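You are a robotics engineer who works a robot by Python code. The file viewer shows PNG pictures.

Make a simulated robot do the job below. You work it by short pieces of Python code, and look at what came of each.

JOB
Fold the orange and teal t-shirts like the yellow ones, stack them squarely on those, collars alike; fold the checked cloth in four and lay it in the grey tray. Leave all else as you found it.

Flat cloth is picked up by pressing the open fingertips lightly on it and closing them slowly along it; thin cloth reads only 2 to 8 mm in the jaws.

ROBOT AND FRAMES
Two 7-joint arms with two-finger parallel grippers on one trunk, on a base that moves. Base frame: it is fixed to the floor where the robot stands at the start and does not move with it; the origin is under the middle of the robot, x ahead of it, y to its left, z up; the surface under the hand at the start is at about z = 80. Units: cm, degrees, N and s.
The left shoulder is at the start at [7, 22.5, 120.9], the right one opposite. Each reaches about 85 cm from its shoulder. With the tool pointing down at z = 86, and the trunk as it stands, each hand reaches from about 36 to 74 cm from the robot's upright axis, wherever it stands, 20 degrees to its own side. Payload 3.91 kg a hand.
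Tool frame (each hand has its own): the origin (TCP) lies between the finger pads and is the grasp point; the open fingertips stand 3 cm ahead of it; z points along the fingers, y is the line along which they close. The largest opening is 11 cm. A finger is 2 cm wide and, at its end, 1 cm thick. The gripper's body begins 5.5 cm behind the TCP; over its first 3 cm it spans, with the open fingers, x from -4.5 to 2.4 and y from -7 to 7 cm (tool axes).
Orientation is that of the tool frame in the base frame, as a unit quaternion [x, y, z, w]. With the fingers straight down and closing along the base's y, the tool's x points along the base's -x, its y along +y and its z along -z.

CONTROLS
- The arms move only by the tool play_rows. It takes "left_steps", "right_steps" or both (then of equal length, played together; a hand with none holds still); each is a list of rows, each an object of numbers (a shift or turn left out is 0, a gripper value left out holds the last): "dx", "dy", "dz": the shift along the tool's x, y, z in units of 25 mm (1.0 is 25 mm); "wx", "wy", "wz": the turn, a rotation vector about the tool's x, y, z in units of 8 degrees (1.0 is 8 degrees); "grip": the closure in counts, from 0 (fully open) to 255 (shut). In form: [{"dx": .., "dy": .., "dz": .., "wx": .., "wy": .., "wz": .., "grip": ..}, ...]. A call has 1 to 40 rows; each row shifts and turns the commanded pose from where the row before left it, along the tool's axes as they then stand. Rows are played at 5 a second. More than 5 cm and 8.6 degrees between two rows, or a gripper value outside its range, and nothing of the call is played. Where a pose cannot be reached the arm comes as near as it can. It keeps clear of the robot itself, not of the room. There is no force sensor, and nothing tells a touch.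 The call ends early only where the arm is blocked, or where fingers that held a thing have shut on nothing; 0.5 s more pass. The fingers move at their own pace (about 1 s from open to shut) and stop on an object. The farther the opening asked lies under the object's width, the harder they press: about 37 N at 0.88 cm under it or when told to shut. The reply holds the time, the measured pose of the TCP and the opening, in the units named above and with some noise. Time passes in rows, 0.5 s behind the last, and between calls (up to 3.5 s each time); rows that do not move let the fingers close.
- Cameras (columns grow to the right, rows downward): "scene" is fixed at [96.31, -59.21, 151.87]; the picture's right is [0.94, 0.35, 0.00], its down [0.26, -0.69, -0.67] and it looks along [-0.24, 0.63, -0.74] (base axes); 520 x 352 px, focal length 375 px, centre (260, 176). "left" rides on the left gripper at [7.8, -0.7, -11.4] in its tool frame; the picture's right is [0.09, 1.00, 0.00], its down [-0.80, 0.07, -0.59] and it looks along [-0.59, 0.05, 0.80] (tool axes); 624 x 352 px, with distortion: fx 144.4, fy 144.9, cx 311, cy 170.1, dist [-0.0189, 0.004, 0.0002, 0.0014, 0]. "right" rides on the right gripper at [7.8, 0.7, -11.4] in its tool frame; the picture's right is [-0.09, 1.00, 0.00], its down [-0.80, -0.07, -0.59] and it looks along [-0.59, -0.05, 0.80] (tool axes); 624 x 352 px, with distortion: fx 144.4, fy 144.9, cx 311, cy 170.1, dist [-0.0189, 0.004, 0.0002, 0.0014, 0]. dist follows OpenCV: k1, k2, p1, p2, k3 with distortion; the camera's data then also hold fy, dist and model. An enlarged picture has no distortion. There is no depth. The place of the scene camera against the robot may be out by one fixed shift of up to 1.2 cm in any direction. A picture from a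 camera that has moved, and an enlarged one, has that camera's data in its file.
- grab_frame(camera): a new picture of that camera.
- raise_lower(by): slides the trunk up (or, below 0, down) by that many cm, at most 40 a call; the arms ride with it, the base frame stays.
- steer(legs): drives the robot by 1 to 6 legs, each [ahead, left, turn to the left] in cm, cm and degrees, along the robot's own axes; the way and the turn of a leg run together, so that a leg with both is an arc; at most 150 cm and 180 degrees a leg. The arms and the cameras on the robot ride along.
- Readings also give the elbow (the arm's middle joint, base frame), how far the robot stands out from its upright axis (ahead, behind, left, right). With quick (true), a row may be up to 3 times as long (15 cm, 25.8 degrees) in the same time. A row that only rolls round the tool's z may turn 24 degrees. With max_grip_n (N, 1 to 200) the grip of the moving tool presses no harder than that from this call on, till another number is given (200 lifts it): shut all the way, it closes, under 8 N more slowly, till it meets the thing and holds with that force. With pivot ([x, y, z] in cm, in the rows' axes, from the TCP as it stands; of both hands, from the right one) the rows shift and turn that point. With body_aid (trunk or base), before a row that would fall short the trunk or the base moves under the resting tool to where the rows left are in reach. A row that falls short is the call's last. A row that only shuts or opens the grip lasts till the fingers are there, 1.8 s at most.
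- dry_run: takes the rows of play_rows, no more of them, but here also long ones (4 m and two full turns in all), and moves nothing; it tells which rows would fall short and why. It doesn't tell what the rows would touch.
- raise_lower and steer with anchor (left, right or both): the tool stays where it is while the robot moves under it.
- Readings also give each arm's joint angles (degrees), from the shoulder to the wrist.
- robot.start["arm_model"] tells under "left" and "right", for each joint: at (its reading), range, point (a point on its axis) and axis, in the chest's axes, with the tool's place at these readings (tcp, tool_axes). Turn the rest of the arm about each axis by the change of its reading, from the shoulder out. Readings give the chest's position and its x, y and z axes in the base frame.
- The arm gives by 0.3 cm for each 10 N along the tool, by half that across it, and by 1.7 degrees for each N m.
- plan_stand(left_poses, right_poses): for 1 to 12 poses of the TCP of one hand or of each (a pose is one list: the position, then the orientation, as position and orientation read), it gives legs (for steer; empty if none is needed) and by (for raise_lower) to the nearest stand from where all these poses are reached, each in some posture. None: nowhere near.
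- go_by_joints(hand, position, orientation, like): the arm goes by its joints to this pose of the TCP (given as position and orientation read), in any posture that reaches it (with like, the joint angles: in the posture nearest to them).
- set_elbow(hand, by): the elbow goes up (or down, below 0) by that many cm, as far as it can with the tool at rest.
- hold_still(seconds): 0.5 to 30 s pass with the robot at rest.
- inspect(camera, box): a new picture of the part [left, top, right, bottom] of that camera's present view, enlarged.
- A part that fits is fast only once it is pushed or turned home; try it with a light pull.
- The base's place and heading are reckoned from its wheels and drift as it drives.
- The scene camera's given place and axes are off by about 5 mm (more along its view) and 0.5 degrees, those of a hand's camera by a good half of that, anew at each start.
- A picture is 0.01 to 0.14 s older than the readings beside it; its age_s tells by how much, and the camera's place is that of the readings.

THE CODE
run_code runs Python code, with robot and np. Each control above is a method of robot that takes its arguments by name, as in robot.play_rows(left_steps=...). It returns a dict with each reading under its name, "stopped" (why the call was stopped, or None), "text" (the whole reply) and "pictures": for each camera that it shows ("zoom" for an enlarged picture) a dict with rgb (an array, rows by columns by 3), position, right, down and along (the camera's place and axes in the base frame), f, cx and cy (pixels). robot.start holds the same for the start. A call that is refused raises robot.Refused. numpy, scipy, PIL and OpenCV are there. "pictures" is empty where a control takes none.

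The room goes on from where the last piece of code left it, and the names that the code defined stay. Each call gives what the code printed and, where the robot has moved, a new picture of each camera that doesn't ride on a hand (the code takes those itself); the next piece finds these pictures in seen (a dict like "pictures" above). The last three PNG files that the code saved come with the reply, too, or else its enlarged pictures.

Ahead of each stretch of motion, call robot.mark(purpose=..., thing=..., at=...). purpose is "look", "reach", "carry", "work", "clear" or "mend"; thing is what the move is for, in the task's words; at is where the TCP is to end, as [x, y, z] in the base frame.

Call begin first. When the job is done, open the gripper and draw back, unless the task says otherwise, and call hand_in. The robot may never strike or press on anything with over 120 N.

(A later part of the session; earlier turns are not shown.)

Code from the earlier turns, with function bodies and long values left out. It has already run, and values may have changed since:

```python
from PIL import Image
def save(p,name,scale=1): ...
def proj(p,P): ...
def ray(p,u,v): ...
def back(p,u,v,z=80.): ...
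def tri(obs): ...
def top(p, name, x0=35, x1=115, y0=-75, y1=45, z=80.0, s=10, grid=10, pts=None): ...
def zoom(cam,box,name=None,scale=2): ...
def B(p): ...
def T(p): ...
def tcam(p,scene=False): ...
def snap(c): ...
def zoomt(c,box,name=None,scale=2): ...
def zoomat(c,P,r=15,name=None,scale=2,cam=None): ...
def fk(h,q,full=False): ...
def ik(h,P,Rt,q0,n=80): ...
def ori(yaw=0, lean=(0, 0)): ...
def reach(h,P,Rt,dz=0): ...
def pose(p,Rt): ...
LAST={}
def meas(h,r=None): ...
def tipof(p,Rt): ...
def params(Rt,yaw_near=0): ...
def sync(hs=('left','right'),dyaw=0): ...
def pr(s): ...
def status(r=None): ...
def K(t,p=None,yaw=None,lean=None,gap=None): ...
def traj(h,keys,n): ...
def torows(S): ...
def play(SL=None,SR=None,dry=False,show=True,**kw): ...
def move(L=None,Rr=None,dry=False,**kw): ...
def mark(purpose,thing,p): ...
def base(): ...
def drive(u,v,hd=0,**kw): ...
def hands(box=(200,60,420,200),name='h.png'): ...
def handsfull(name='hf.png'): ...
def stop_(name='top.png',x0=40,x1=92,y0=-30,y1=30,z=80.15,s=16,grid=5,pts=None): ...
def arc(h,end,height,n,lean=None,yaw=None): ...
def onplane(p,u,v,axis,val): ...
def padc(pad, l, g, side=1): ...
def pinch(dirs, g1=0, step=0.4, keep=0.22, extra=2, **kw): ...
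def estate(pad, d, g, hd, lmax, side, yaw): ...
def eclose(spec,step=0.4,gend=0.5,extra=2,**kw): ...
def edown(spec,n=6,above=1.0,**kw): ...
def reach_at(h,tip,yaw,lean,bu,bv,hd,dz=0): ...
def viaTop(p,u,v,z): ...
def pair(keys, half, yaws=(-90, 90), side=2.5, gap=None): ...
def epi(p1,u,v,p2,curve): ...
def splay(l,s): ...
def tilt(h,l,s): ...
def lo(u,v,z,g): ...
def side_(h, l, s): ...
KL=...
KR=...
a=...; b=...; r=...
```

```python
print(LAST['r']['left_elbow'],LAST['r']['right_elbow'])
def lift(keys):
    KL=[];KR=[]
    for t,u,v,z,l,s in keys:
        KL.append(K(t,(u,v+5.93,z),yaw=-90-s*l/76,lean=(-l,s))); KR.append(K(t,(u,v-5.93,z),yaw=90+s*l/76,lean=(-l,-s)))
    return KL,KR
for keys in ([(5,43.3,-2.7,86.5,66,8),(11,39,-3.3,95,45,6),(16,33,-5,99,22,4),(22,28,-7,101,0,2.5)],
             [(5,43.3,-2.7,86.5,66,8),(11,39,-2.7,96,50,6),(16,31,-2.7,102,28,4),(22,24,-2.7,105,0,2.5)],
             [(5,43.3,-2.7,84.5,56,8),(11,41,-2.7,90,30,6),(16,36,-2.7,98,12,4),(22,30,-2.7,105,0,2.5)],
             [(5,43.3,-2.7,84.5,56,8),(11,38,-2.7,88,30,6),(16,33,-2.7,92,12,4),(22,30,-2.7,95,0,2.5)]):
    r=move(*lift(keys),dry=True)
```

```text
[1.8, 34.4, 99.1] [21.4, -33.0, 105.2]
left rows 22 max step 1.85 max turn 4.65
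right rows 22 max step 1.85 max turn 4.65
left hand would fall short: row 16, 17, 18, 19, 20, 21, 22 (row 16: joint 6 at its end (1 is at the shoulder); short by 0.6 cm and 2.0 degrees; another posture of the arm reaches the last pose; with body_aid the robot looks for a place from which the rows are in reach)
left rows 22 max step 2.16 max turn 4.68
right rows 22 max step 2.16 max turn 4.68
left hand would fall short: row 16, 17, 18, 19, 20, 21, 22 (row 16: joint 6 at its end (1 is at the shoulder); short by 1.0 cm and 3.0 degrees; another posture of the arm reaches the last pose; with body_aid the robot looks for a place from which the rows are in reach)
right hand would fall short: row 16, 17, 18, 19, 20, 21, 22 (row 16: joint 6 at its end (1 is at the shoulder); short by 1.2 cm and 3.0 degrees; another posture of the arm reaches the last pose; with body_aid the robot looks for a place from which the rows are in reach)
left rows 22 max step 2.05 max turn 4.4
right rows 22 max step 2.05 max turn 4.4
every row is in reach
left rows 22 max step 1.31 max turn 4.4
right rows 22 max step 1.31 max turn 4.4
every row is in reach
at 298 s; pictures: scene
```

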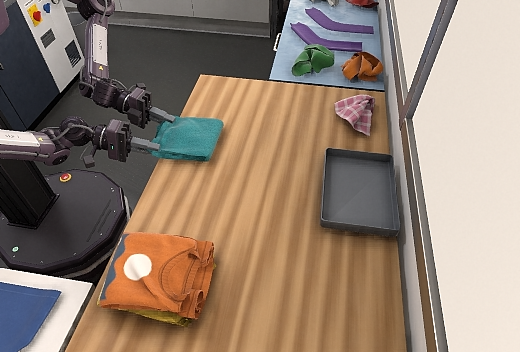

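```python
keys=[(5,43.5,-2.7,84.5,56,8),(11,43.3,-2.7,90.5,30,6),(16,39.5,-3.5,98.5,12,4),(22,29,-6,105.5,0,2.5)]
r=move(*lift(keys),dry=True)
if 'every row' in r['text']:
    mark('carry','teal t-shirt',(29,-6,105.5))
    r=move(*lift(keys)); print(r['left_elbow'],r['right_elbow'])
    a,b=hands((200,60,420,200),'h.png'); s=zoomt('scene',[40,20,240,175],'s.png')
```

```text
left rows 22 max step 2.8 max turn 4.4
right rows 22 max step 2.79 max turn 4.4
every row is in reach
t 304.5 stopped None base [-15.19, -4.77, 12.2] chest z 120.66
  left tip [ 29.11  -0.12 105.5 ] ang [-90.1  -0.2   2.4] gap 0.62 | cmd [ 29.    -0.07 105.5  -90.     0.     2.5    0.  ] q [125.4, 14.4, -105.4, 98.1, -76.2, 32.9, 82.4]
  right tip [ 29.   -12.08 105.53] ang [89.8 -0.2 -2.5] gap 0.62 | cmd [ 29.   -11.93 105.5   90.     0.    -2.5    0.  ] q [129.9, 33.8, -111.0, 110.2, -78.4, 31.6, 75.7]
[9.8, 30.0, 137.4] [20.2, -35.0, 136.8]
at 307 s; pictures: scene, h.png, s.png
```

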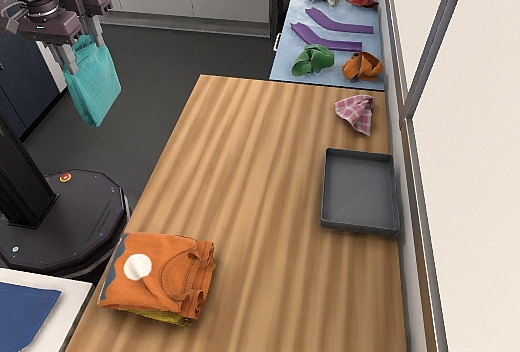

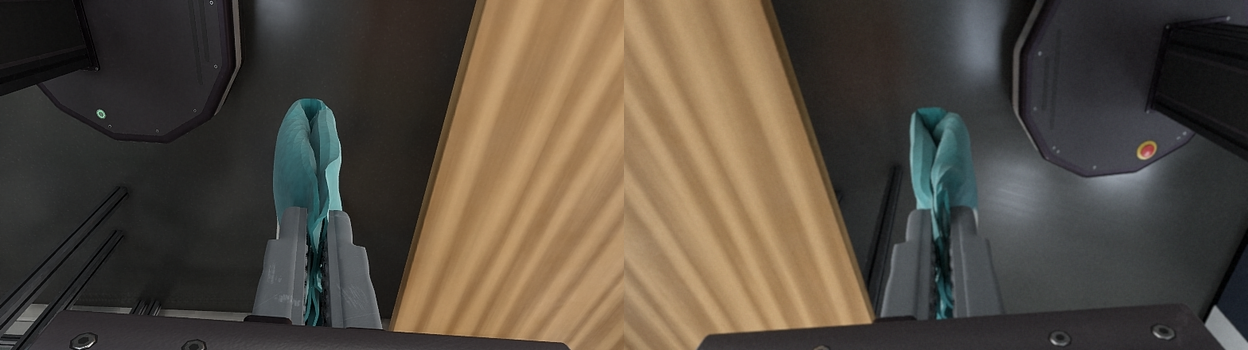

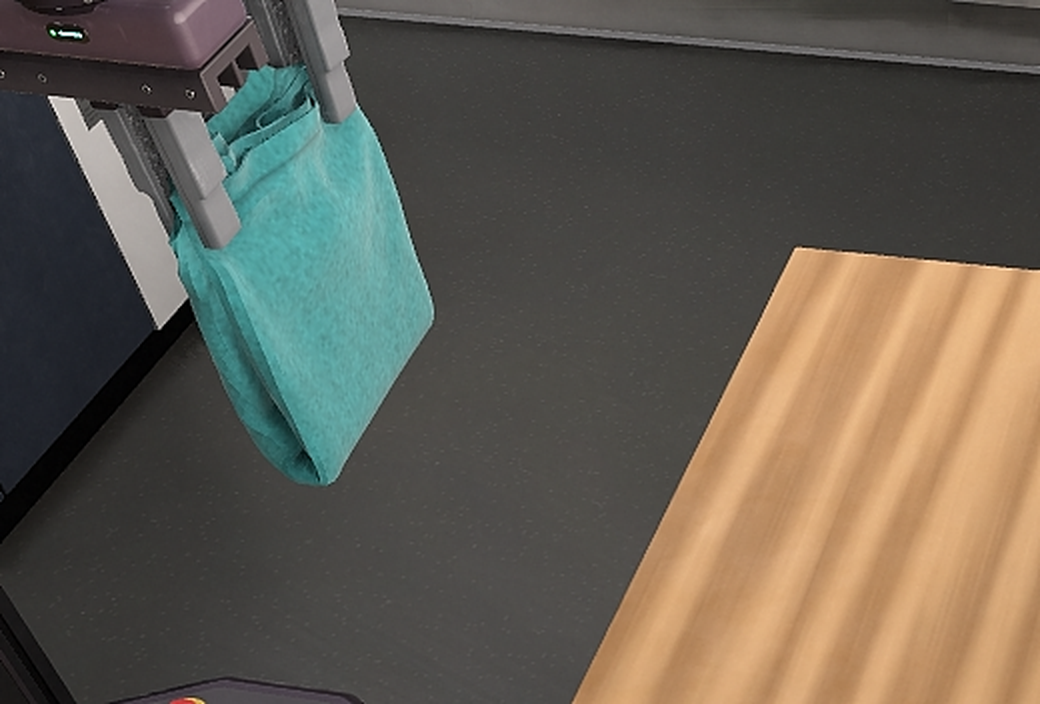

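```python
print('R fold',tri([(b,930-624,108),(s,322/2,483/2)]))
print('L fold',tri([(a,310,99),(s,434/2,315/2)]))
print(base())
for bu,bv,hd in((24,-18,-22),(28,-18,-28),(32,-18,-35),(30,-18,-20)):
  for dz in(0,4,10):
    o=[]
    for (u,z,l) in((45.3,103,8),(57.8,97,30),(62.7,87.5,45)):
        for h,v,yw,sg in(('left',-38.6,-90,1),('right',-50.5,90,-1)):
            q,e=reach_at(h,(u,v,z),yw,(l,2.5*sg),bu,bv,hd,dz); o.append(float(e))
    print(bu,bv,hd,dz,o)
```

```text
R fold (array([ 29.93044075, -13.19753581,  91.43119036]), [0.55, 0.55])
L fold (array([29.24189679,  2.53054112, 91.66744911]), [0.77, 0.77])
(array([-15.82720667,  -1.7287363 ]), 1.0)
24 -18 -22 0 [0.0, 0.01, 0.0, 0.0, 0.01, 4.65]
24 -18 -22 4 [0.0, 0.01, 0.0, 0.0, 0.02, 4.55]
24 -18 -22 10 [0.0, 0.0, 0.03, 0.01, 0.02, 4.77]
28 -18 -28 0 [0.0, 0.01, 0.0, 0.0, 0.01, 3.9]
28 -18 -28 4 [0.0, 0.01, 0.0, 0.01, 0.03, 3.86]
28 -18 -28 10 [0.0, 0.0, 0.02, 0.0, 0.01, 4.14]
32 -18 -35 0 [0.0, 0.0, 0.0, 0.01, 0.0, 3.31]
32 -18 -35 4 [0.0, 0.0, 0.0, 0.01, 0.0, 3.36]
32 -18 -35 10 [0.0, 0.0, 0.01, 0.01, 0.01, 3.73]
30 -18 -20 0 [0.0, 1.57, 0.0, 0.0, 0.03, 1.95]
30 -18 -20 4 [0.0, 1.79, 0.0, 0.0, 0.01, 1.73]
30 -18 -20 10 [0.0, 1.17, 0.01, 0.0, 0.02, 1.76]
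at 307 s; pictures: none, as the robot has not moved
```

```python
mark('carry','teal t-shirt',(63,-39,105.5))
r=drive(24.5,-18,-22)
a,b=handsfull('hf.png'); s=zoomt('scene',[60,130,300,352],'s.png')
```

```text
t 310.8 stopped None base [26.97, -11.72, -9.5] chest z 120.67
  left tip [ 65.84 -32.7  105.61] ang [-112.1    0.8    2.4] gap 0.62 | cmd [  65.84  -32.7   105.61 -112.07    0.8     2.38    0.  ] q [125.4, 14.4, -105.3, 98.2, -76.3, 33.0, 82.6]
  right tip [ 61.23 -43.73 105.65] ang [67.8 -1.1 -2.3] gap 0.62 | cmd [ 61.23 -43.73 105.65  67.84  -1.11  -2.29   0.  ] q [129.9, 33.8, -111.0, 110.3, -78.4, 31.7, 75.6]
(array([ 24.17993394, -16.73529487]), -20.7)
at 312 s; pictures: scene, hf.png, s.png
```

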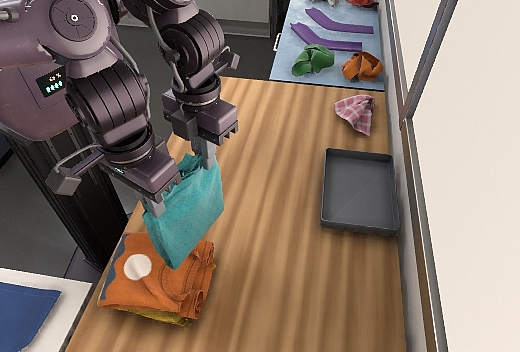

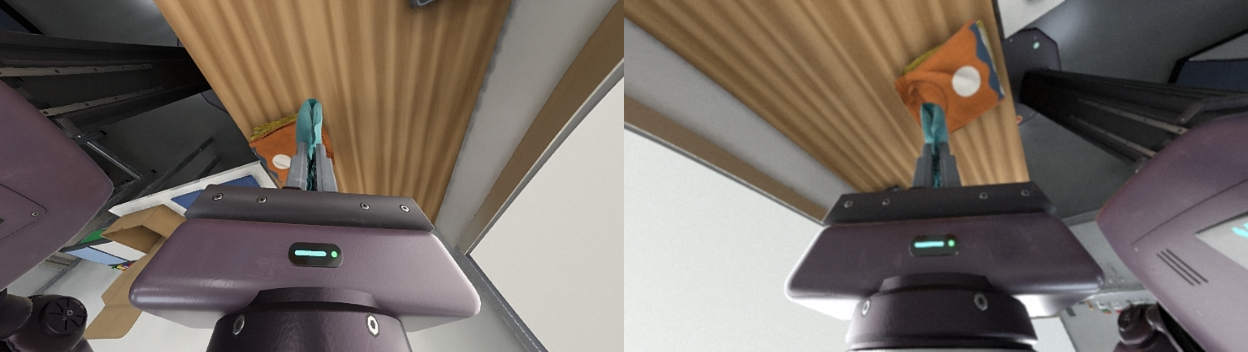

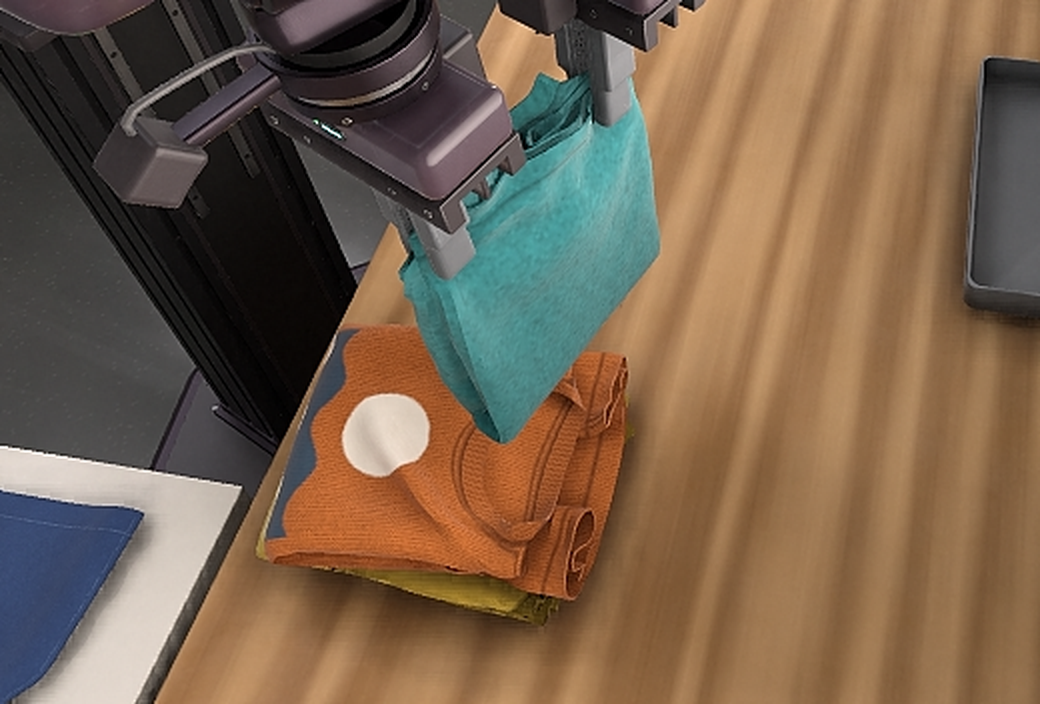

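```python
a=zoomt('left',[210,90,370,200],'a.png'); b=zoomt('right',[250,5,420,150],'b.png')
im1=top(a,None,38,74,-62,-28,84.5,18,5); im2=top(b,None,38,74,-62,-28,85.5,18,5)
Image.fromarray(np.hstack([np.array(im1),np.array(im2)])).save('top.png')
```

```text
at 312 s; pictures: a.png, b.png, top.png
```

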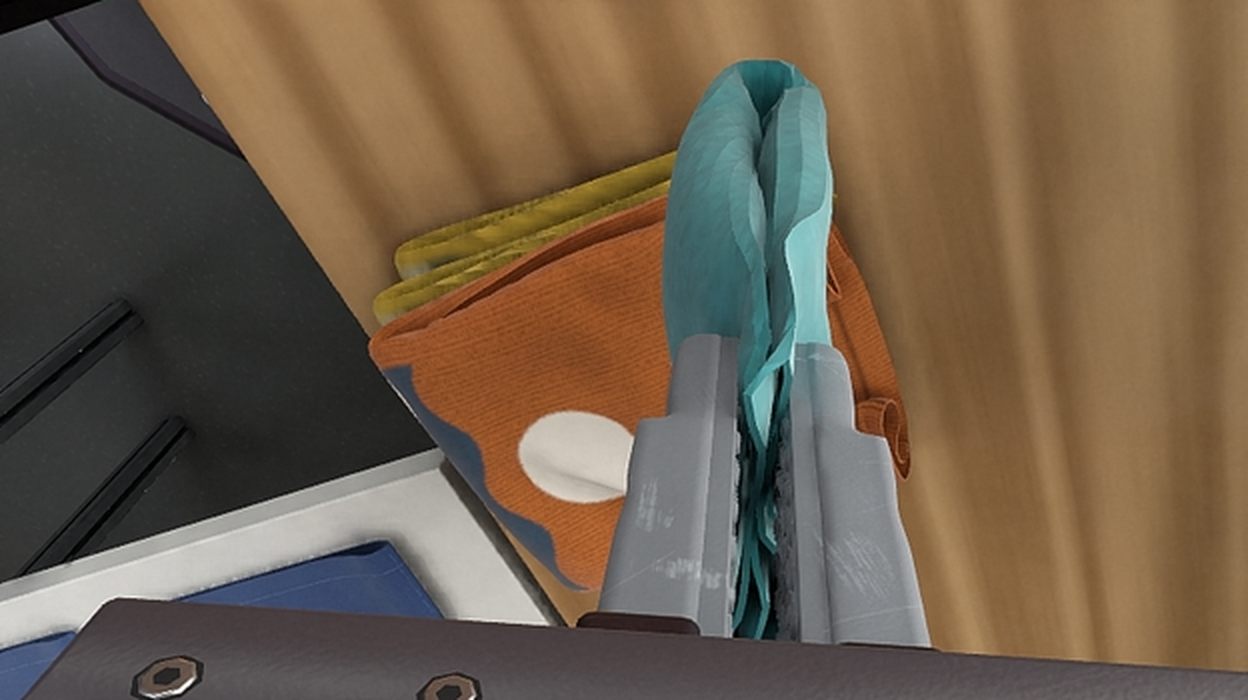

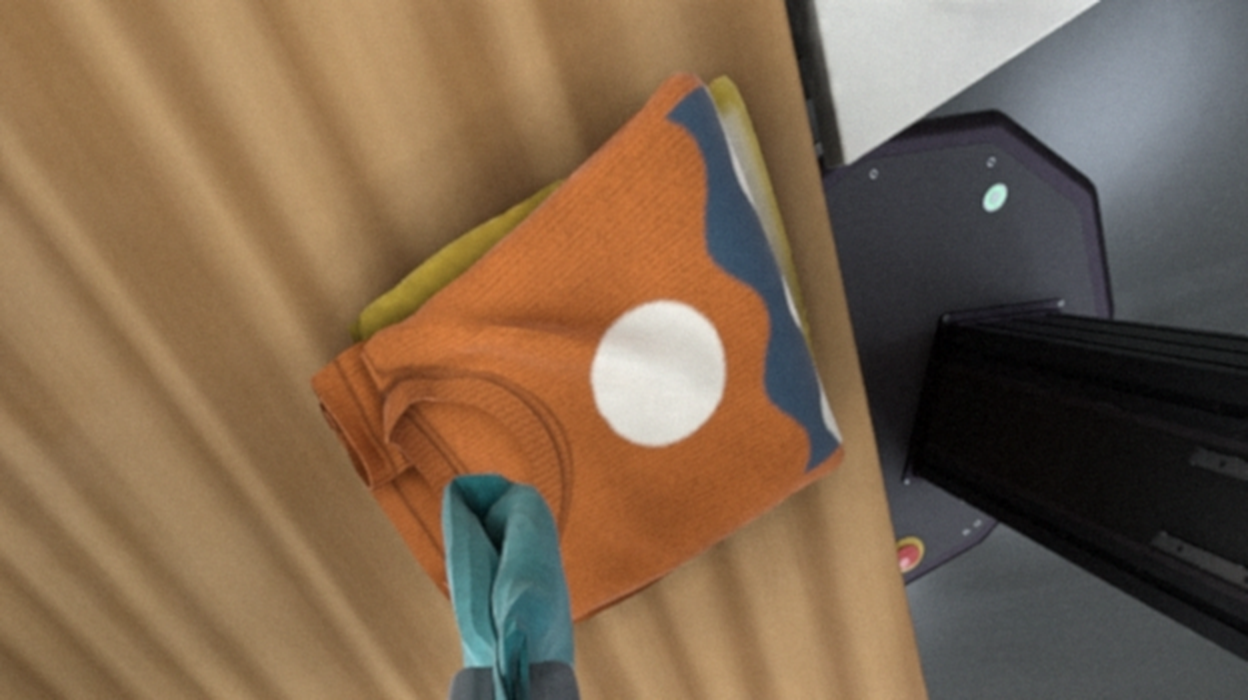

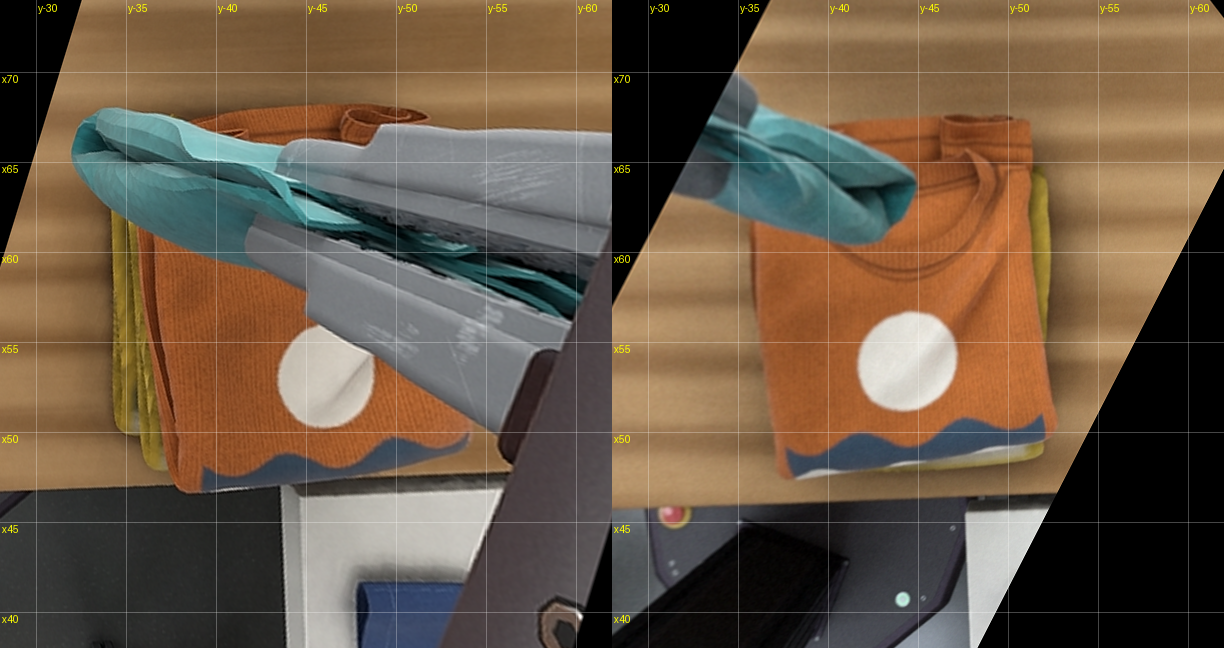

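```python
def t2(pa,pb): 
    P,e=tri([(a,pa[0]/2,pa[1]/2),(b,pb[0]/2,pb[1]/2)]); return np.round(P,2),e
print('blue L',t2((383,368),(808,471)))
print('blue R',t2((588,589),(700,87)))
print('hem R',t2((905,478),(313,382)))
print('corner NL',t2((369,348),(844,455)))
for n_,(x,y),z in(('yel NR',(725,77),82.3),('yel FR',(352,330),82),('yel mid',(470,235),82),('yel near',(800,300),82.5),('edge1',(795,60),80),('edge2',(920,660),80)): print(n_,np.round(back(b,x/2,y/2,z),2))
for n_,(x,y),z in(('yel NL low',(396,250),81),('yel L low',(675,153),81),('yel NL up',(375,298),82.5),('yel L up',(668,183),82.5),('edge1',(140,0),80),('edge2',(360,325),80)): print(n_,np.round(back(a,x/2,y/2,z),2))
print('circle',t2((580,456),(658,373)))
print('teal fold',tri([(b,475/2,474/2),(s,500/2,440/2)]),tri([(a,765/2,61/2),(s,661/2,245/2)]))
p_,Rt=meas('right'); print('finger via scene',tri([(b,455/2,668/2),(s,473/2,258/2)]),p_+3*Rt[:,2]+Rt[:,0])
```

```text
blue L (array([ 49.02, -38.12,  87.29]), [0.43, 0.43])
blue R (array([ 50.52, -52.19,  86.66]), [0.6, 0.6])
hem R (array([ 67.4 , -51.08,  85.28]), [0.15, 0.15])
corner NL (array([ 47.46, -37.66,  85.68]), [0.05, 0.05])
yel NR [ 48.  -51.9  82.3]
yel FR [ 65.33 -51.83  82.  ]
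yel mid [ 58.9  -52.29  82.  ]
yel near [ 47.04 -43.69  82.5 ]
edge1 [ 44.8  -51.12  80.  ]
edge2 [ 43.58 -20.63  80.  ]
yel NL low [ 48.41 -35.55  81.  ]
yel L low [ 61.64 -35.23  81.  ]
yel NL up [ 47.14 -36.8   82.5 ]
yel L up [ 61.23 -35.85  82.5 ]
edge1 [ 43.83 -24.12  80.  ]
edge2 [ 44.24 -38.63  80.  ]
circle (array([ 54.01, -44.76,  86.57]), [0.04, 0.04])
teal fold (array([ 61.61283001, -46.21509847,  91.23848446]), [0.55, 0.55]) (array([ 66.83890212, -31.0160636 ,  90.15828899]), [0.07, 0.07])
finger via scene (array([ 62.06138679, -45.16008418, 106.04266786]), [0.19, 0.19]) [ 60.84981907 -44.65140784 105.60864243]
at 312 s; pictures: none, as the robot has not moved
```

```python
def sv(u): return -44.15+(u-57)*np.tan(np.radians(3))
k1=[(5,57,-41.5,105,-10,3),(11,48.9,sv(48.9),103.3,3,6)]
def lay(t0,pu=48.4,pz=86.6,r_=14.5):
    o=[]
    for t,ang,l in((3,2,8),(8,22,16),(13,45,23),(17,66,28),(22,85,31)):
        u=pu+r_*np.sin(np.radians(ang)); o.append((t0+t,u,sv(u),pz+r_*np.cos(np.radians(ang)),3,l))
    return o
print(np.round(lay(0),1))
SL,SR=pair(k1+lay(11),5.95); r=play(SL,SR,dry=True)
if 'every row' in r['text']:
    mark('carry','teal t-shirt',(48.9,-44.6,103.3))
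    SL,SR=pair(k1,5.95); r=play(SL,SR)
    a,b=hands((220,60,400,180),'h.png'); s=zoomt('scene',[40,160,260,340],'s.png')
```

```text
[[  3.   48.9 -44.6 101.1   3.    8. ]
 [  8.   53.8 -44.3 100.    3.   16. ]
 [ 13.   58.7 -44.1  96.9   3.   23. ]
 [ 17.   61.6 -43.9  92.5   3.   28. ]
 [ 22.   62.8 -43.8  87.9   3.   31. ]]
left rows 33 max step 2.18 max turn 3.36
right rows 33 max step 1.65 max turn 3.4
every row is in reach
t 315.5 stopped None base [27.0, -11.73, -9.5] chest z 120.71
  left tip [ 48.69 -38.79 103.22] ang [-86.8   5.7   2.7] gap 0.62 | cmd [ 48.59 -38.63 103.3  -87.     5.86   2.81   0.  ] q [121.3, -0.5, -93.3, 105.5, -70.6, 31.5, 135.8]
  right tip [ 49.38 -50.6  103.25] ang [93.   6.3 -2.2] gap 0.62 | cmd [ 49.21 -50.52 103.3   93.     6.12  -2.18   0.  ] q [147.6, 49.5, -130.9, 128.5, -77.0, 36.8, 44.8]
at 316 s; pictures: scene, h.png, s.png
```

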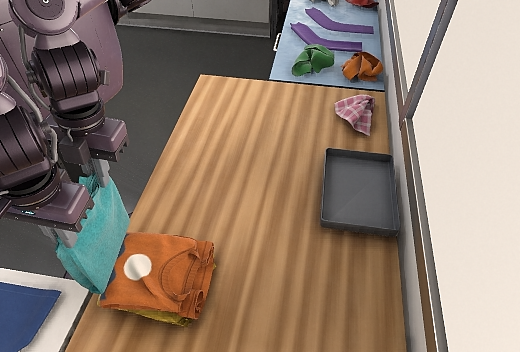

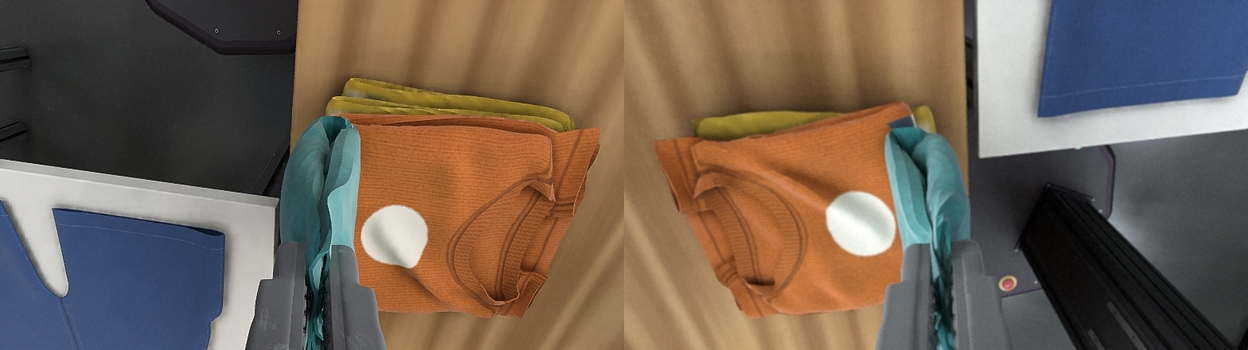

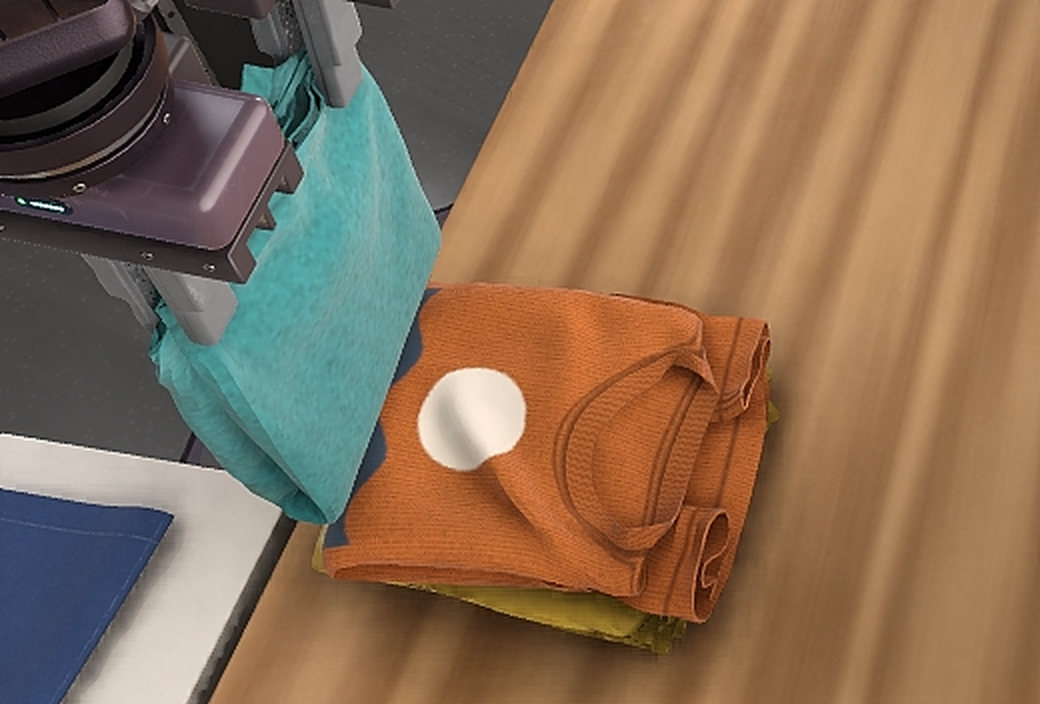

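```python
print('R fold',tri([(b,908-624,127),(s,318/2,523/2)]), back(b,908-624,127,88.3),back(b,891-624,130,88.8))
print('L fold',tri([(a,333,116),(s,440/2,243/2)]), back(a,333,116,88.3), back(a,350,121,88.8))
print('orange NR',back(b,903-624,102,86),'NL',back(a,345,114,85.7))
print('circle',tri([(a,395,236),(b,861-624,224)]),tri([(a,395,236),(s,472/2,419/2)]))
im1=top(a,None,40,72,-60,-30,87,18,5); im2=top(b,None,40,72,-60,-30,87,18,5)
Image.fromarray(np.hstack([np.array(im1),np.array(im2)])).save('top.png')
```

```text
R fold (array([ 49.76685755, -52.68544639,  90.25058868]), [0.29, 0.29]) [ 49.78208799 -51.93347324  88.3       ] [ 50.89149769 -51.93920497  88.8       ]
L fold (array([ 48.01777262, -36.67308379,  88.33525985]), [0.04, 0.04]) [ 47.97921725 -36.7039184   88.3       ] [ 49.10198213 -36.70334826  88.8       ]
orange NR [ 49.92261632 -52.97019636  86.        ] NL [ 48.67990105 -37.01640984  85.7       ]
circle (array([ 54.06321304, -44.77789015,  86.8090289 ]), [0.12, 0.12]) (array([ 53.61373634, -45.11821913,  86.93978155]), [0.68, 0.68])
at 316 s; pictures: top.png
```

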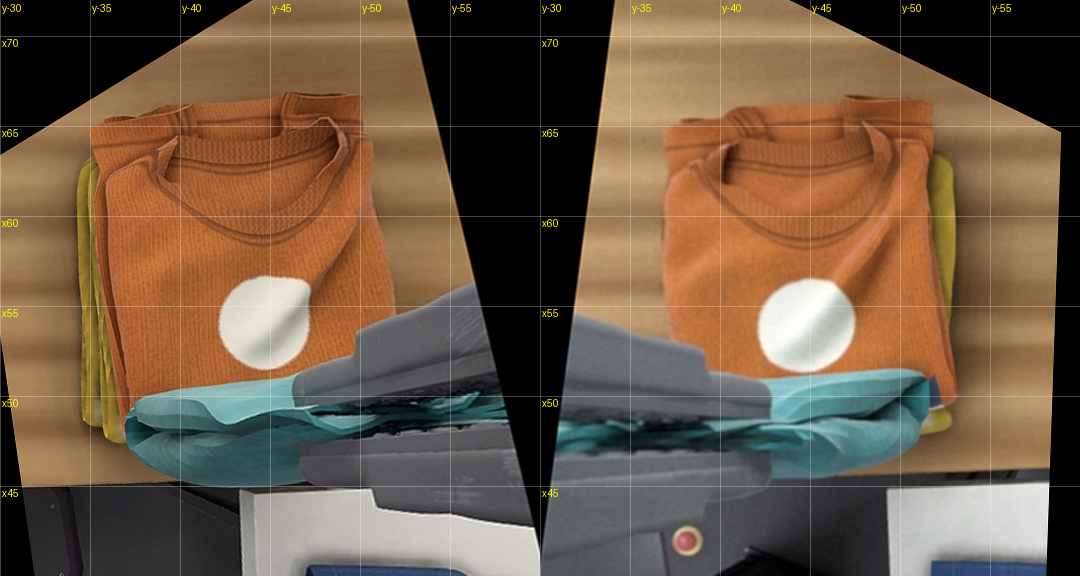

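```python
ks=lay(0,48.6,86.3,14.3); ks[-1]=ks[-1][:3]+(87.9,3,32); print(np.round(ks,1))
SL,SR=pair(ks,5.95); r=play(SL,SR,dry=True)
if 'every row' in r['text']:
    mark('carry','teal t-shirt',ks[-1][1:4])
    r=play(SL,SR)
    a,b=hands((220,60,440,200),'h.png'); s=zoomt('scene',[60,180,260,340],'s.png')
```

```text
[[  3.   49.1 -44.6 100.6   3.    8. ]
 [  8.   54.  -44.3  99.6   3.   16. ]
 [ 13.   58.7 -44.1  96.4   3.   23. ]
 [ 17.   61.7 -43.9  92.1   3.   28. ]
 [ 22.   62.8 -43.8  87.9   3.   32. ]]
left rows 22 max step 1.48 max turn 1.81
right rows 22 max step 1.48 max turn 1.81
right hand would fall short: row 19, 20, 21 (row 19: the arm would meet the other arm; short by 0.5 cm and 0.0 degrees; another posture of the arm reaches the last pose; with body_aid the robot looks for a place from which the rows are in reach)
at 316 s; pictures: scene
```

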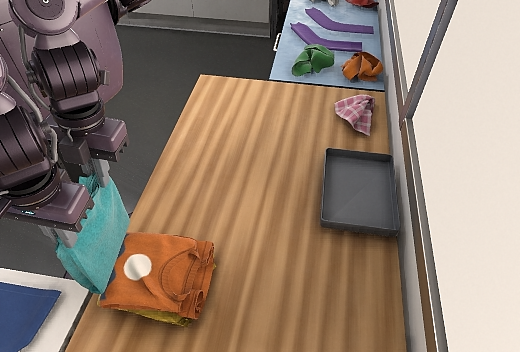

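```python
for side,le in((4,32),(5,32),(4,30),(3,30)):
    ks=lay(0,48.6,86.3,14.3); ks[-1]=ks[-1][:3]+(87.9,3,le)
    SL,SR=pair(ks,5.95,side=side); r=play(SL,SR,dry=True)
    if 'every row' in r['text']: break
print(side,le)
if 'every row' in r['text']:
    mark('carry','teal t-shirt',ks[-1][1:4])
    r=play(SL,SR)
    a,b=hands((220,60,440,200),'h.png'); s=zoomt('scene',[60,180,260,340],'s.png')
```

```text
left rows 22 max step 1.48 max turn 1.82
right rows 22 max step 1.48 max turn 1.82
every row is in reach
4 32
t 321.1 stopped None base [27.0, -11.73, -9.5] chest z 120.68
  left tip [ 62.73 -38.02  87.86] ang [-87.2  31.9   5.6] gap 0.62 | cmd [ 62.53 -37.9   87.9  -87.    31.75   5.67   0.  ] q [99.0, 4.9, -118.0, 74.0, -57.3, 47.1, 98.7]
  right tip [ 63.35 -49.86  87.89] ang [93.1 32.  -2. ] gap 0.62 | cmd [ 63.16 -49.79  87.9   93.    32.17  -2.32   0.  ] q [104.2, -0.7, -145.9, 59.5, -82.0, 58.6, 16.0]
at 323 s; pictures: scene, h.png, s.png
```

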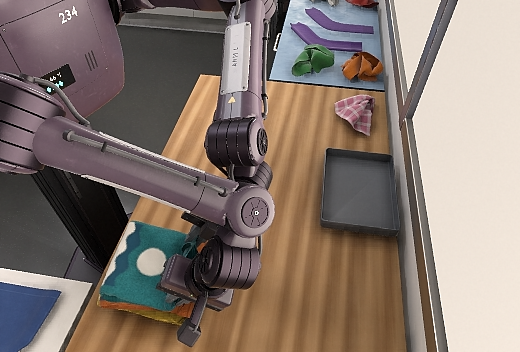

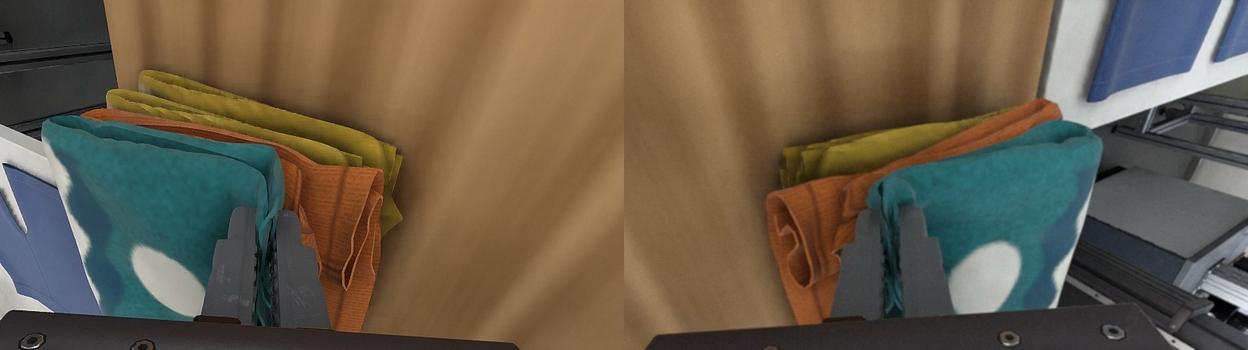

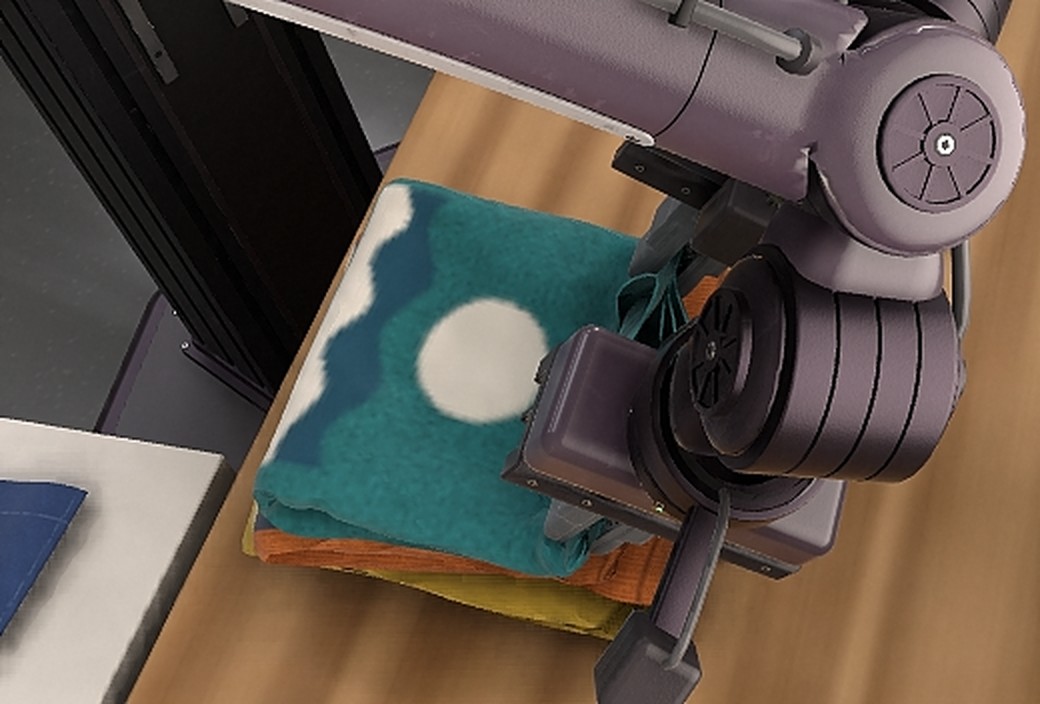

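```python
print('teal NL',tri([(a,44,125),(s,390/2,182/2)]),'NR',tri([(b,1095-624,130),(s,256/2,490/2)]))
ks=[(3,63.3,-43.85,88.3,3,31),(7,65.8,-43.7,89.0,3,23),(11,68.5,-43.5,90.0,3,14),(16,69.5,-42,97,0,2)]
SL,SR=pair(ks,5.95,side=4)
for S in(SL,SR): S[:,6]=np.interp(np.arange(len(S)),[0,1,3,16],[0,1.2,2.2,2.2])
r=play(SL,SR,dry=True)
if 'every row' in r['text']:
    mark('clear','teal t-shirt',ks[-1][1:4])
    r=play(SL,SR)
    a,b=hands((150,40,450,220),'h.png'); s=zoomt('scene',[60,180,260,340],'s.png')
```

```text
teal NL (array([ 48.68707163, -37.03103068,  88.93858401]), [0.22, 0.22]) NR (array([ 48.36007268, -51.38287781,  87.47824373]), [0.07, 0.07])
left rows 16 max step 2.04 max turn 3.22
right rows 16 max step 2.03 max turn 3.27
every row is in reach
t 327.6 stopped None base [27.0, -11.73, -9.5] chest z 120.61
  left tip [ 69.62 -36.17  96.91] ang [-90.1   2.1   4.1] gap 2.22 | cmd [ 69.5  -36.05  97.   -90.     2.     4.     2.2 ] q [118.3, 8.4, -116.4, 89.6, -63.1, 29.0, 103.2]
  right tip [ 69.65 -47.98  96.83] ang [90.   2.1 -3.9] gap 2.22 | cmd [ 69.5  -47.95  97.    90.     2.    -4.     2.2 ] q [118.7, 23.0, -123.2, 86.8, -69.3, 31.4, 40.6]
at 328 s; pictures: scene, h.png, s.png
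```

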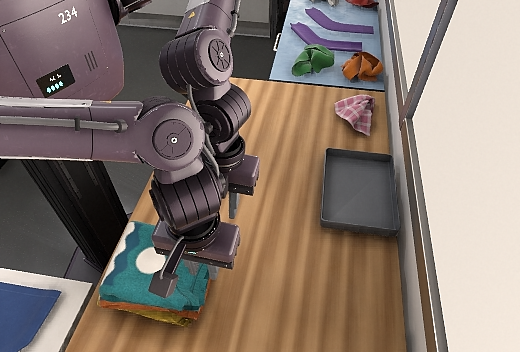

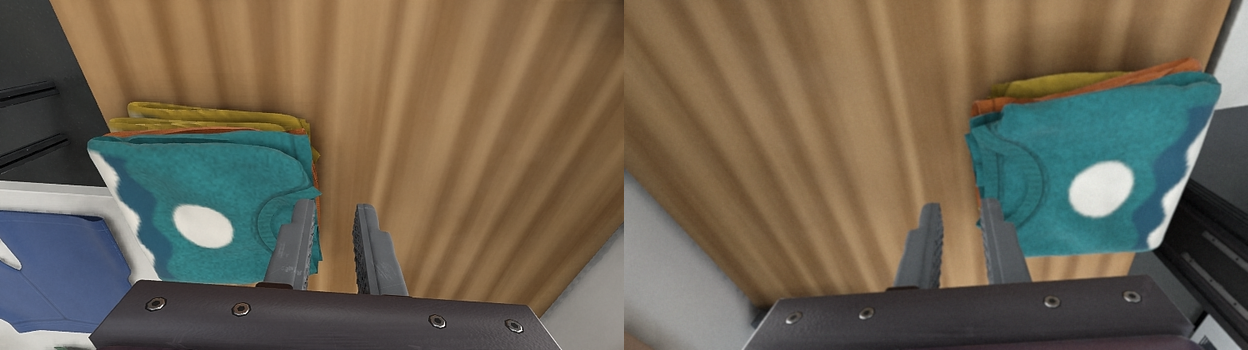

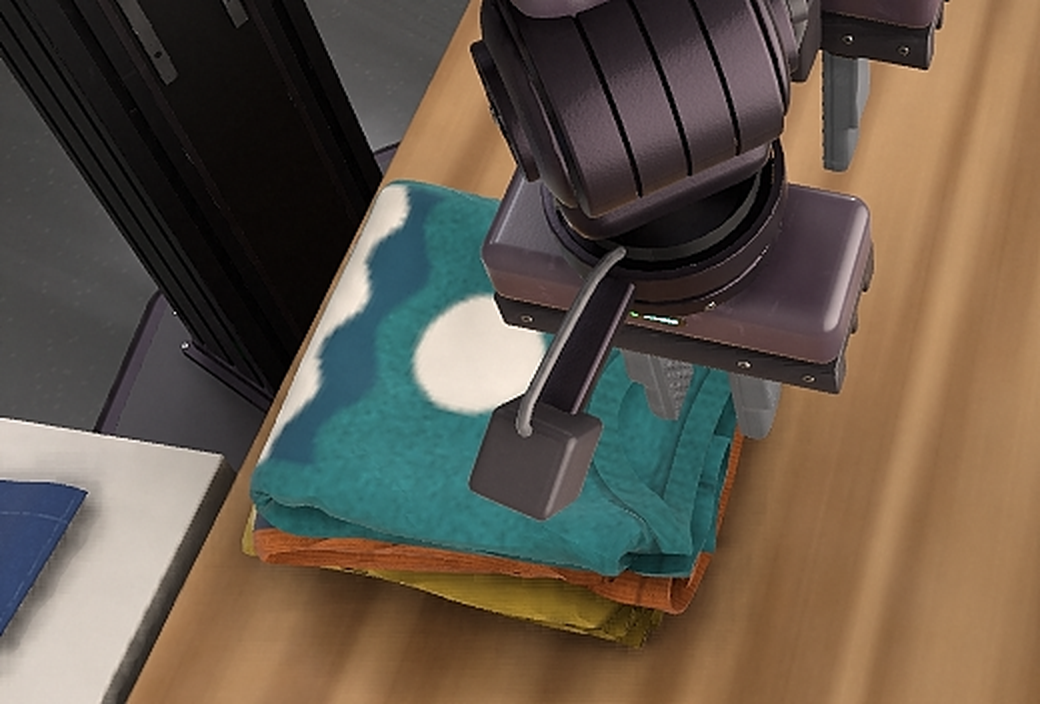

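```python
im1=top(a,None,42,72,-60,-30,88,18,5); im2=top(b,None,42,72,-60,-30,88,18,5)
Image.fromarray(np.hstack([np.array(im1),np.array(im2)])).save('top.png')
s=zoomt('scene',[310,82,398,142],'s.png')
l=snap('left'); print(proj(l,np.array([[95,17,82.]])))
a=zoomt('left',[190,90,340,190],'a.png')
```

```text
[[nan nan]]
at 328 s; pictures: top.png, s.png, a.png
```

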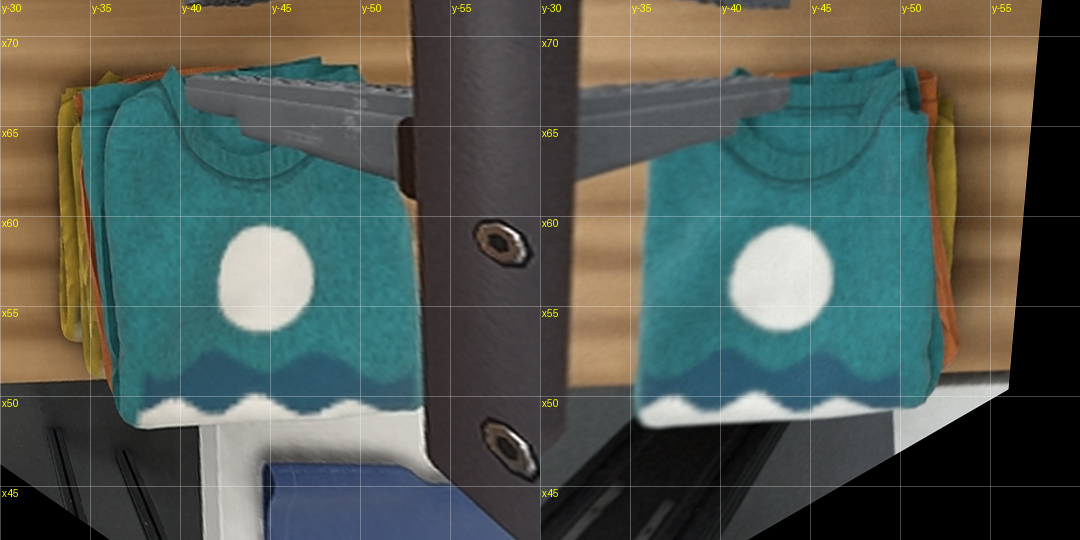

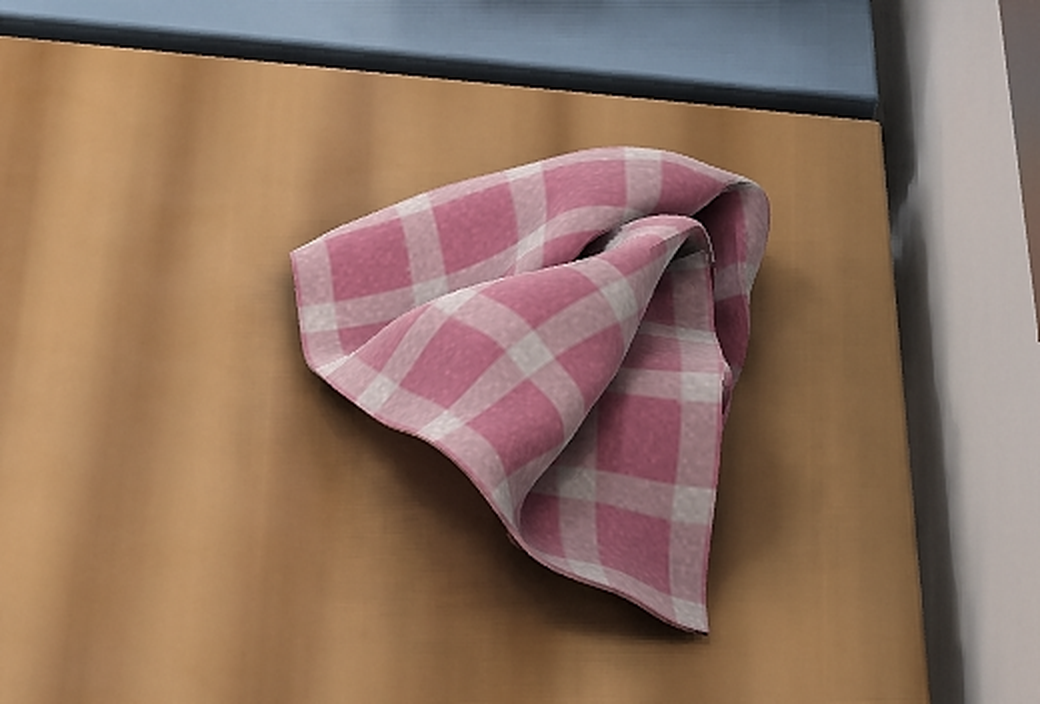

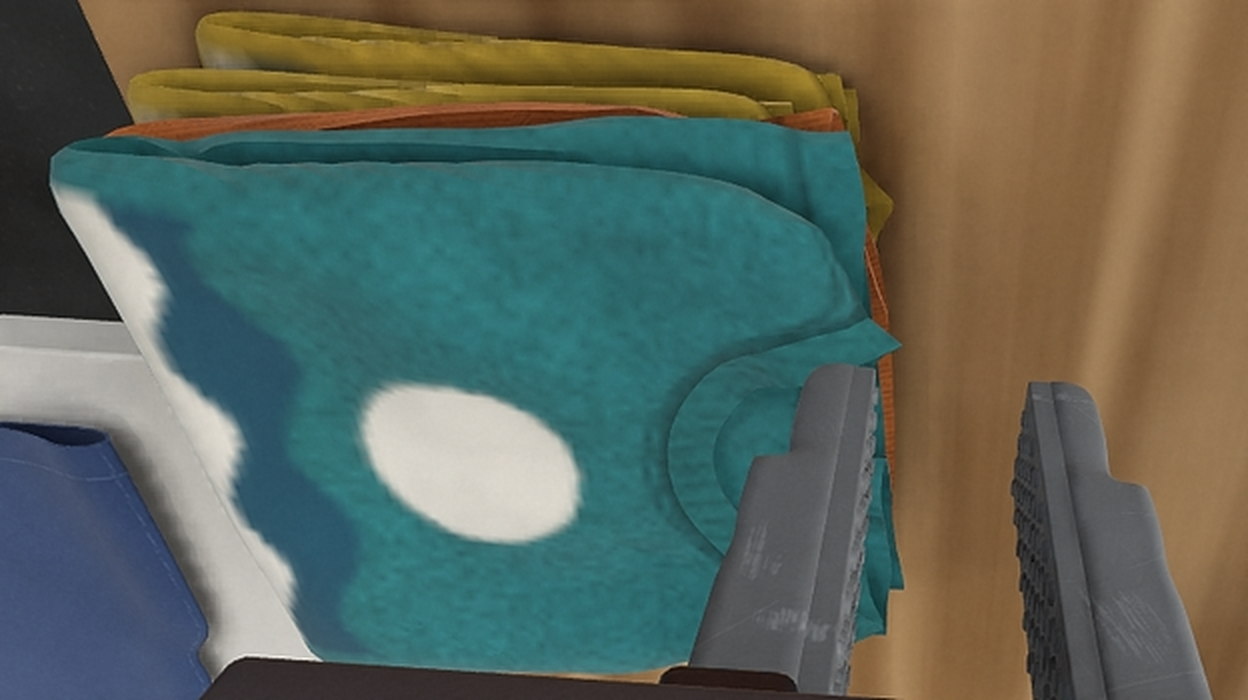

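```python
def rf(x,y,z,b_=None):
    p_,h_=b_ or base(); c,s_=np.cos(np.radians(h_)),np.sin(np.radians(h_))
    return (p_[0]+c*x-s_*y,p_[1]+s_*x+c*y,z)
def tilt2(h,l,s,hd):
    sg=-1 if h=='left' else 1; a_=np.radians(hd+sg*s)
    return dict(yaw=sg*90+sg*s+hd,lean=(-l*np.cos(a_),-l*np.sin(a_)))
print(tilt2('left',45,8,0),tilt('left',45,8))
hd=base()[1]
KL=[K(10,rf(49,8,97),gap=4,**tilt2('left',35,5,hd))]; KR=[K(10,rf(50,-8,97),gap=4,**tilt2('right',35,5,hd))]
r=move(KL,KR,dry=True)
print(rf(49,8,97,((36,-8),22)),rf(50,-8,97,((36,-8),22)))
if 'every row' in r['text']:
    mark('reach','checked cloth',(82,11,97))
    r=move(KL,KR,show=False)
    r=drive(36,-8,22)
    a,b=handsfull('hf.png')
```

```text
{'yaw': -98, 'lean': (np.float64(-44.56206309337067), np.float64(6.262789543202945))} {'yaw': -98, 'lean': (np.float64(-44.56206309337067), np.float64(6.262789543202945))}
left rows 10 max step 1.49 max turn 4.45
right rows 10 max step 1.04 max turn 4.09
every row is in reach
(np.float64(78.43515612644529), np.float64(17.77319391391399), 97) (np.float64(85.35604547566666), np.float64(3.312858834261302), 97)
t 332.6 stopped None base [36.85, -1.33, 33.5] chest z 120.62
  left tip [78.1  17.97 96.91] ang [-72.4 -33.2 -10.4] gap 3.82 | cmd [ 78.1   17.97  96.91 -72.45 -33.22 -10.42   4.  ] q [130.2, 23.8, -127.6, 127.6, -55.0, -17.1, 92.5]
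  right tip [85.06  3.61 96.83] ang [117.6 -31.  -16.1] gap 4.13 | cmd [ 85.06   3.61  96.83 117.6  -30.95 -16.11   4.  ] q [119.7, 28.1, -117.4, 124.2, -63.8, -20.5, 87.7]
(array([35.88986579, -8.4622062 ]), 22.3)
at 333 s; pictures: scene, hf.png
```

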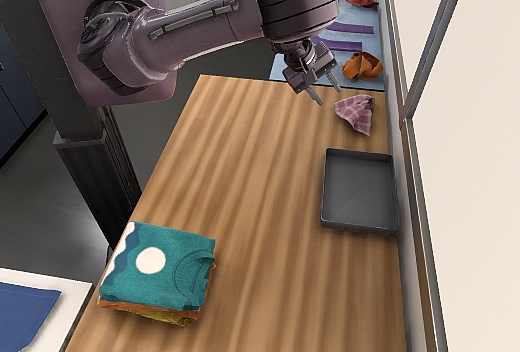

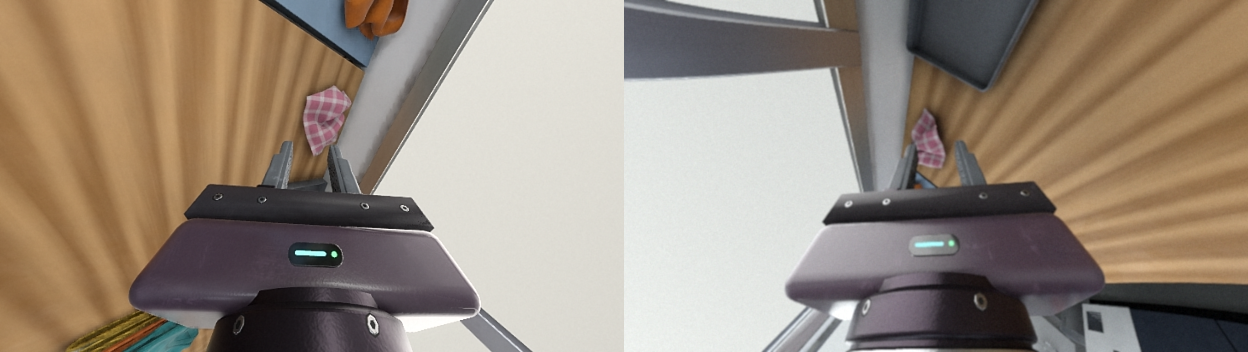

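```python
a=zoomt('left',[260,80,400,160],'a.png'); b=zoomt('right',[240,100,370,175],'b.png'); s=zoomt('scene',[310,82,398,142],'s.png')
```

```text
at 333 s; pictures: a.png, b.png, s.png
```

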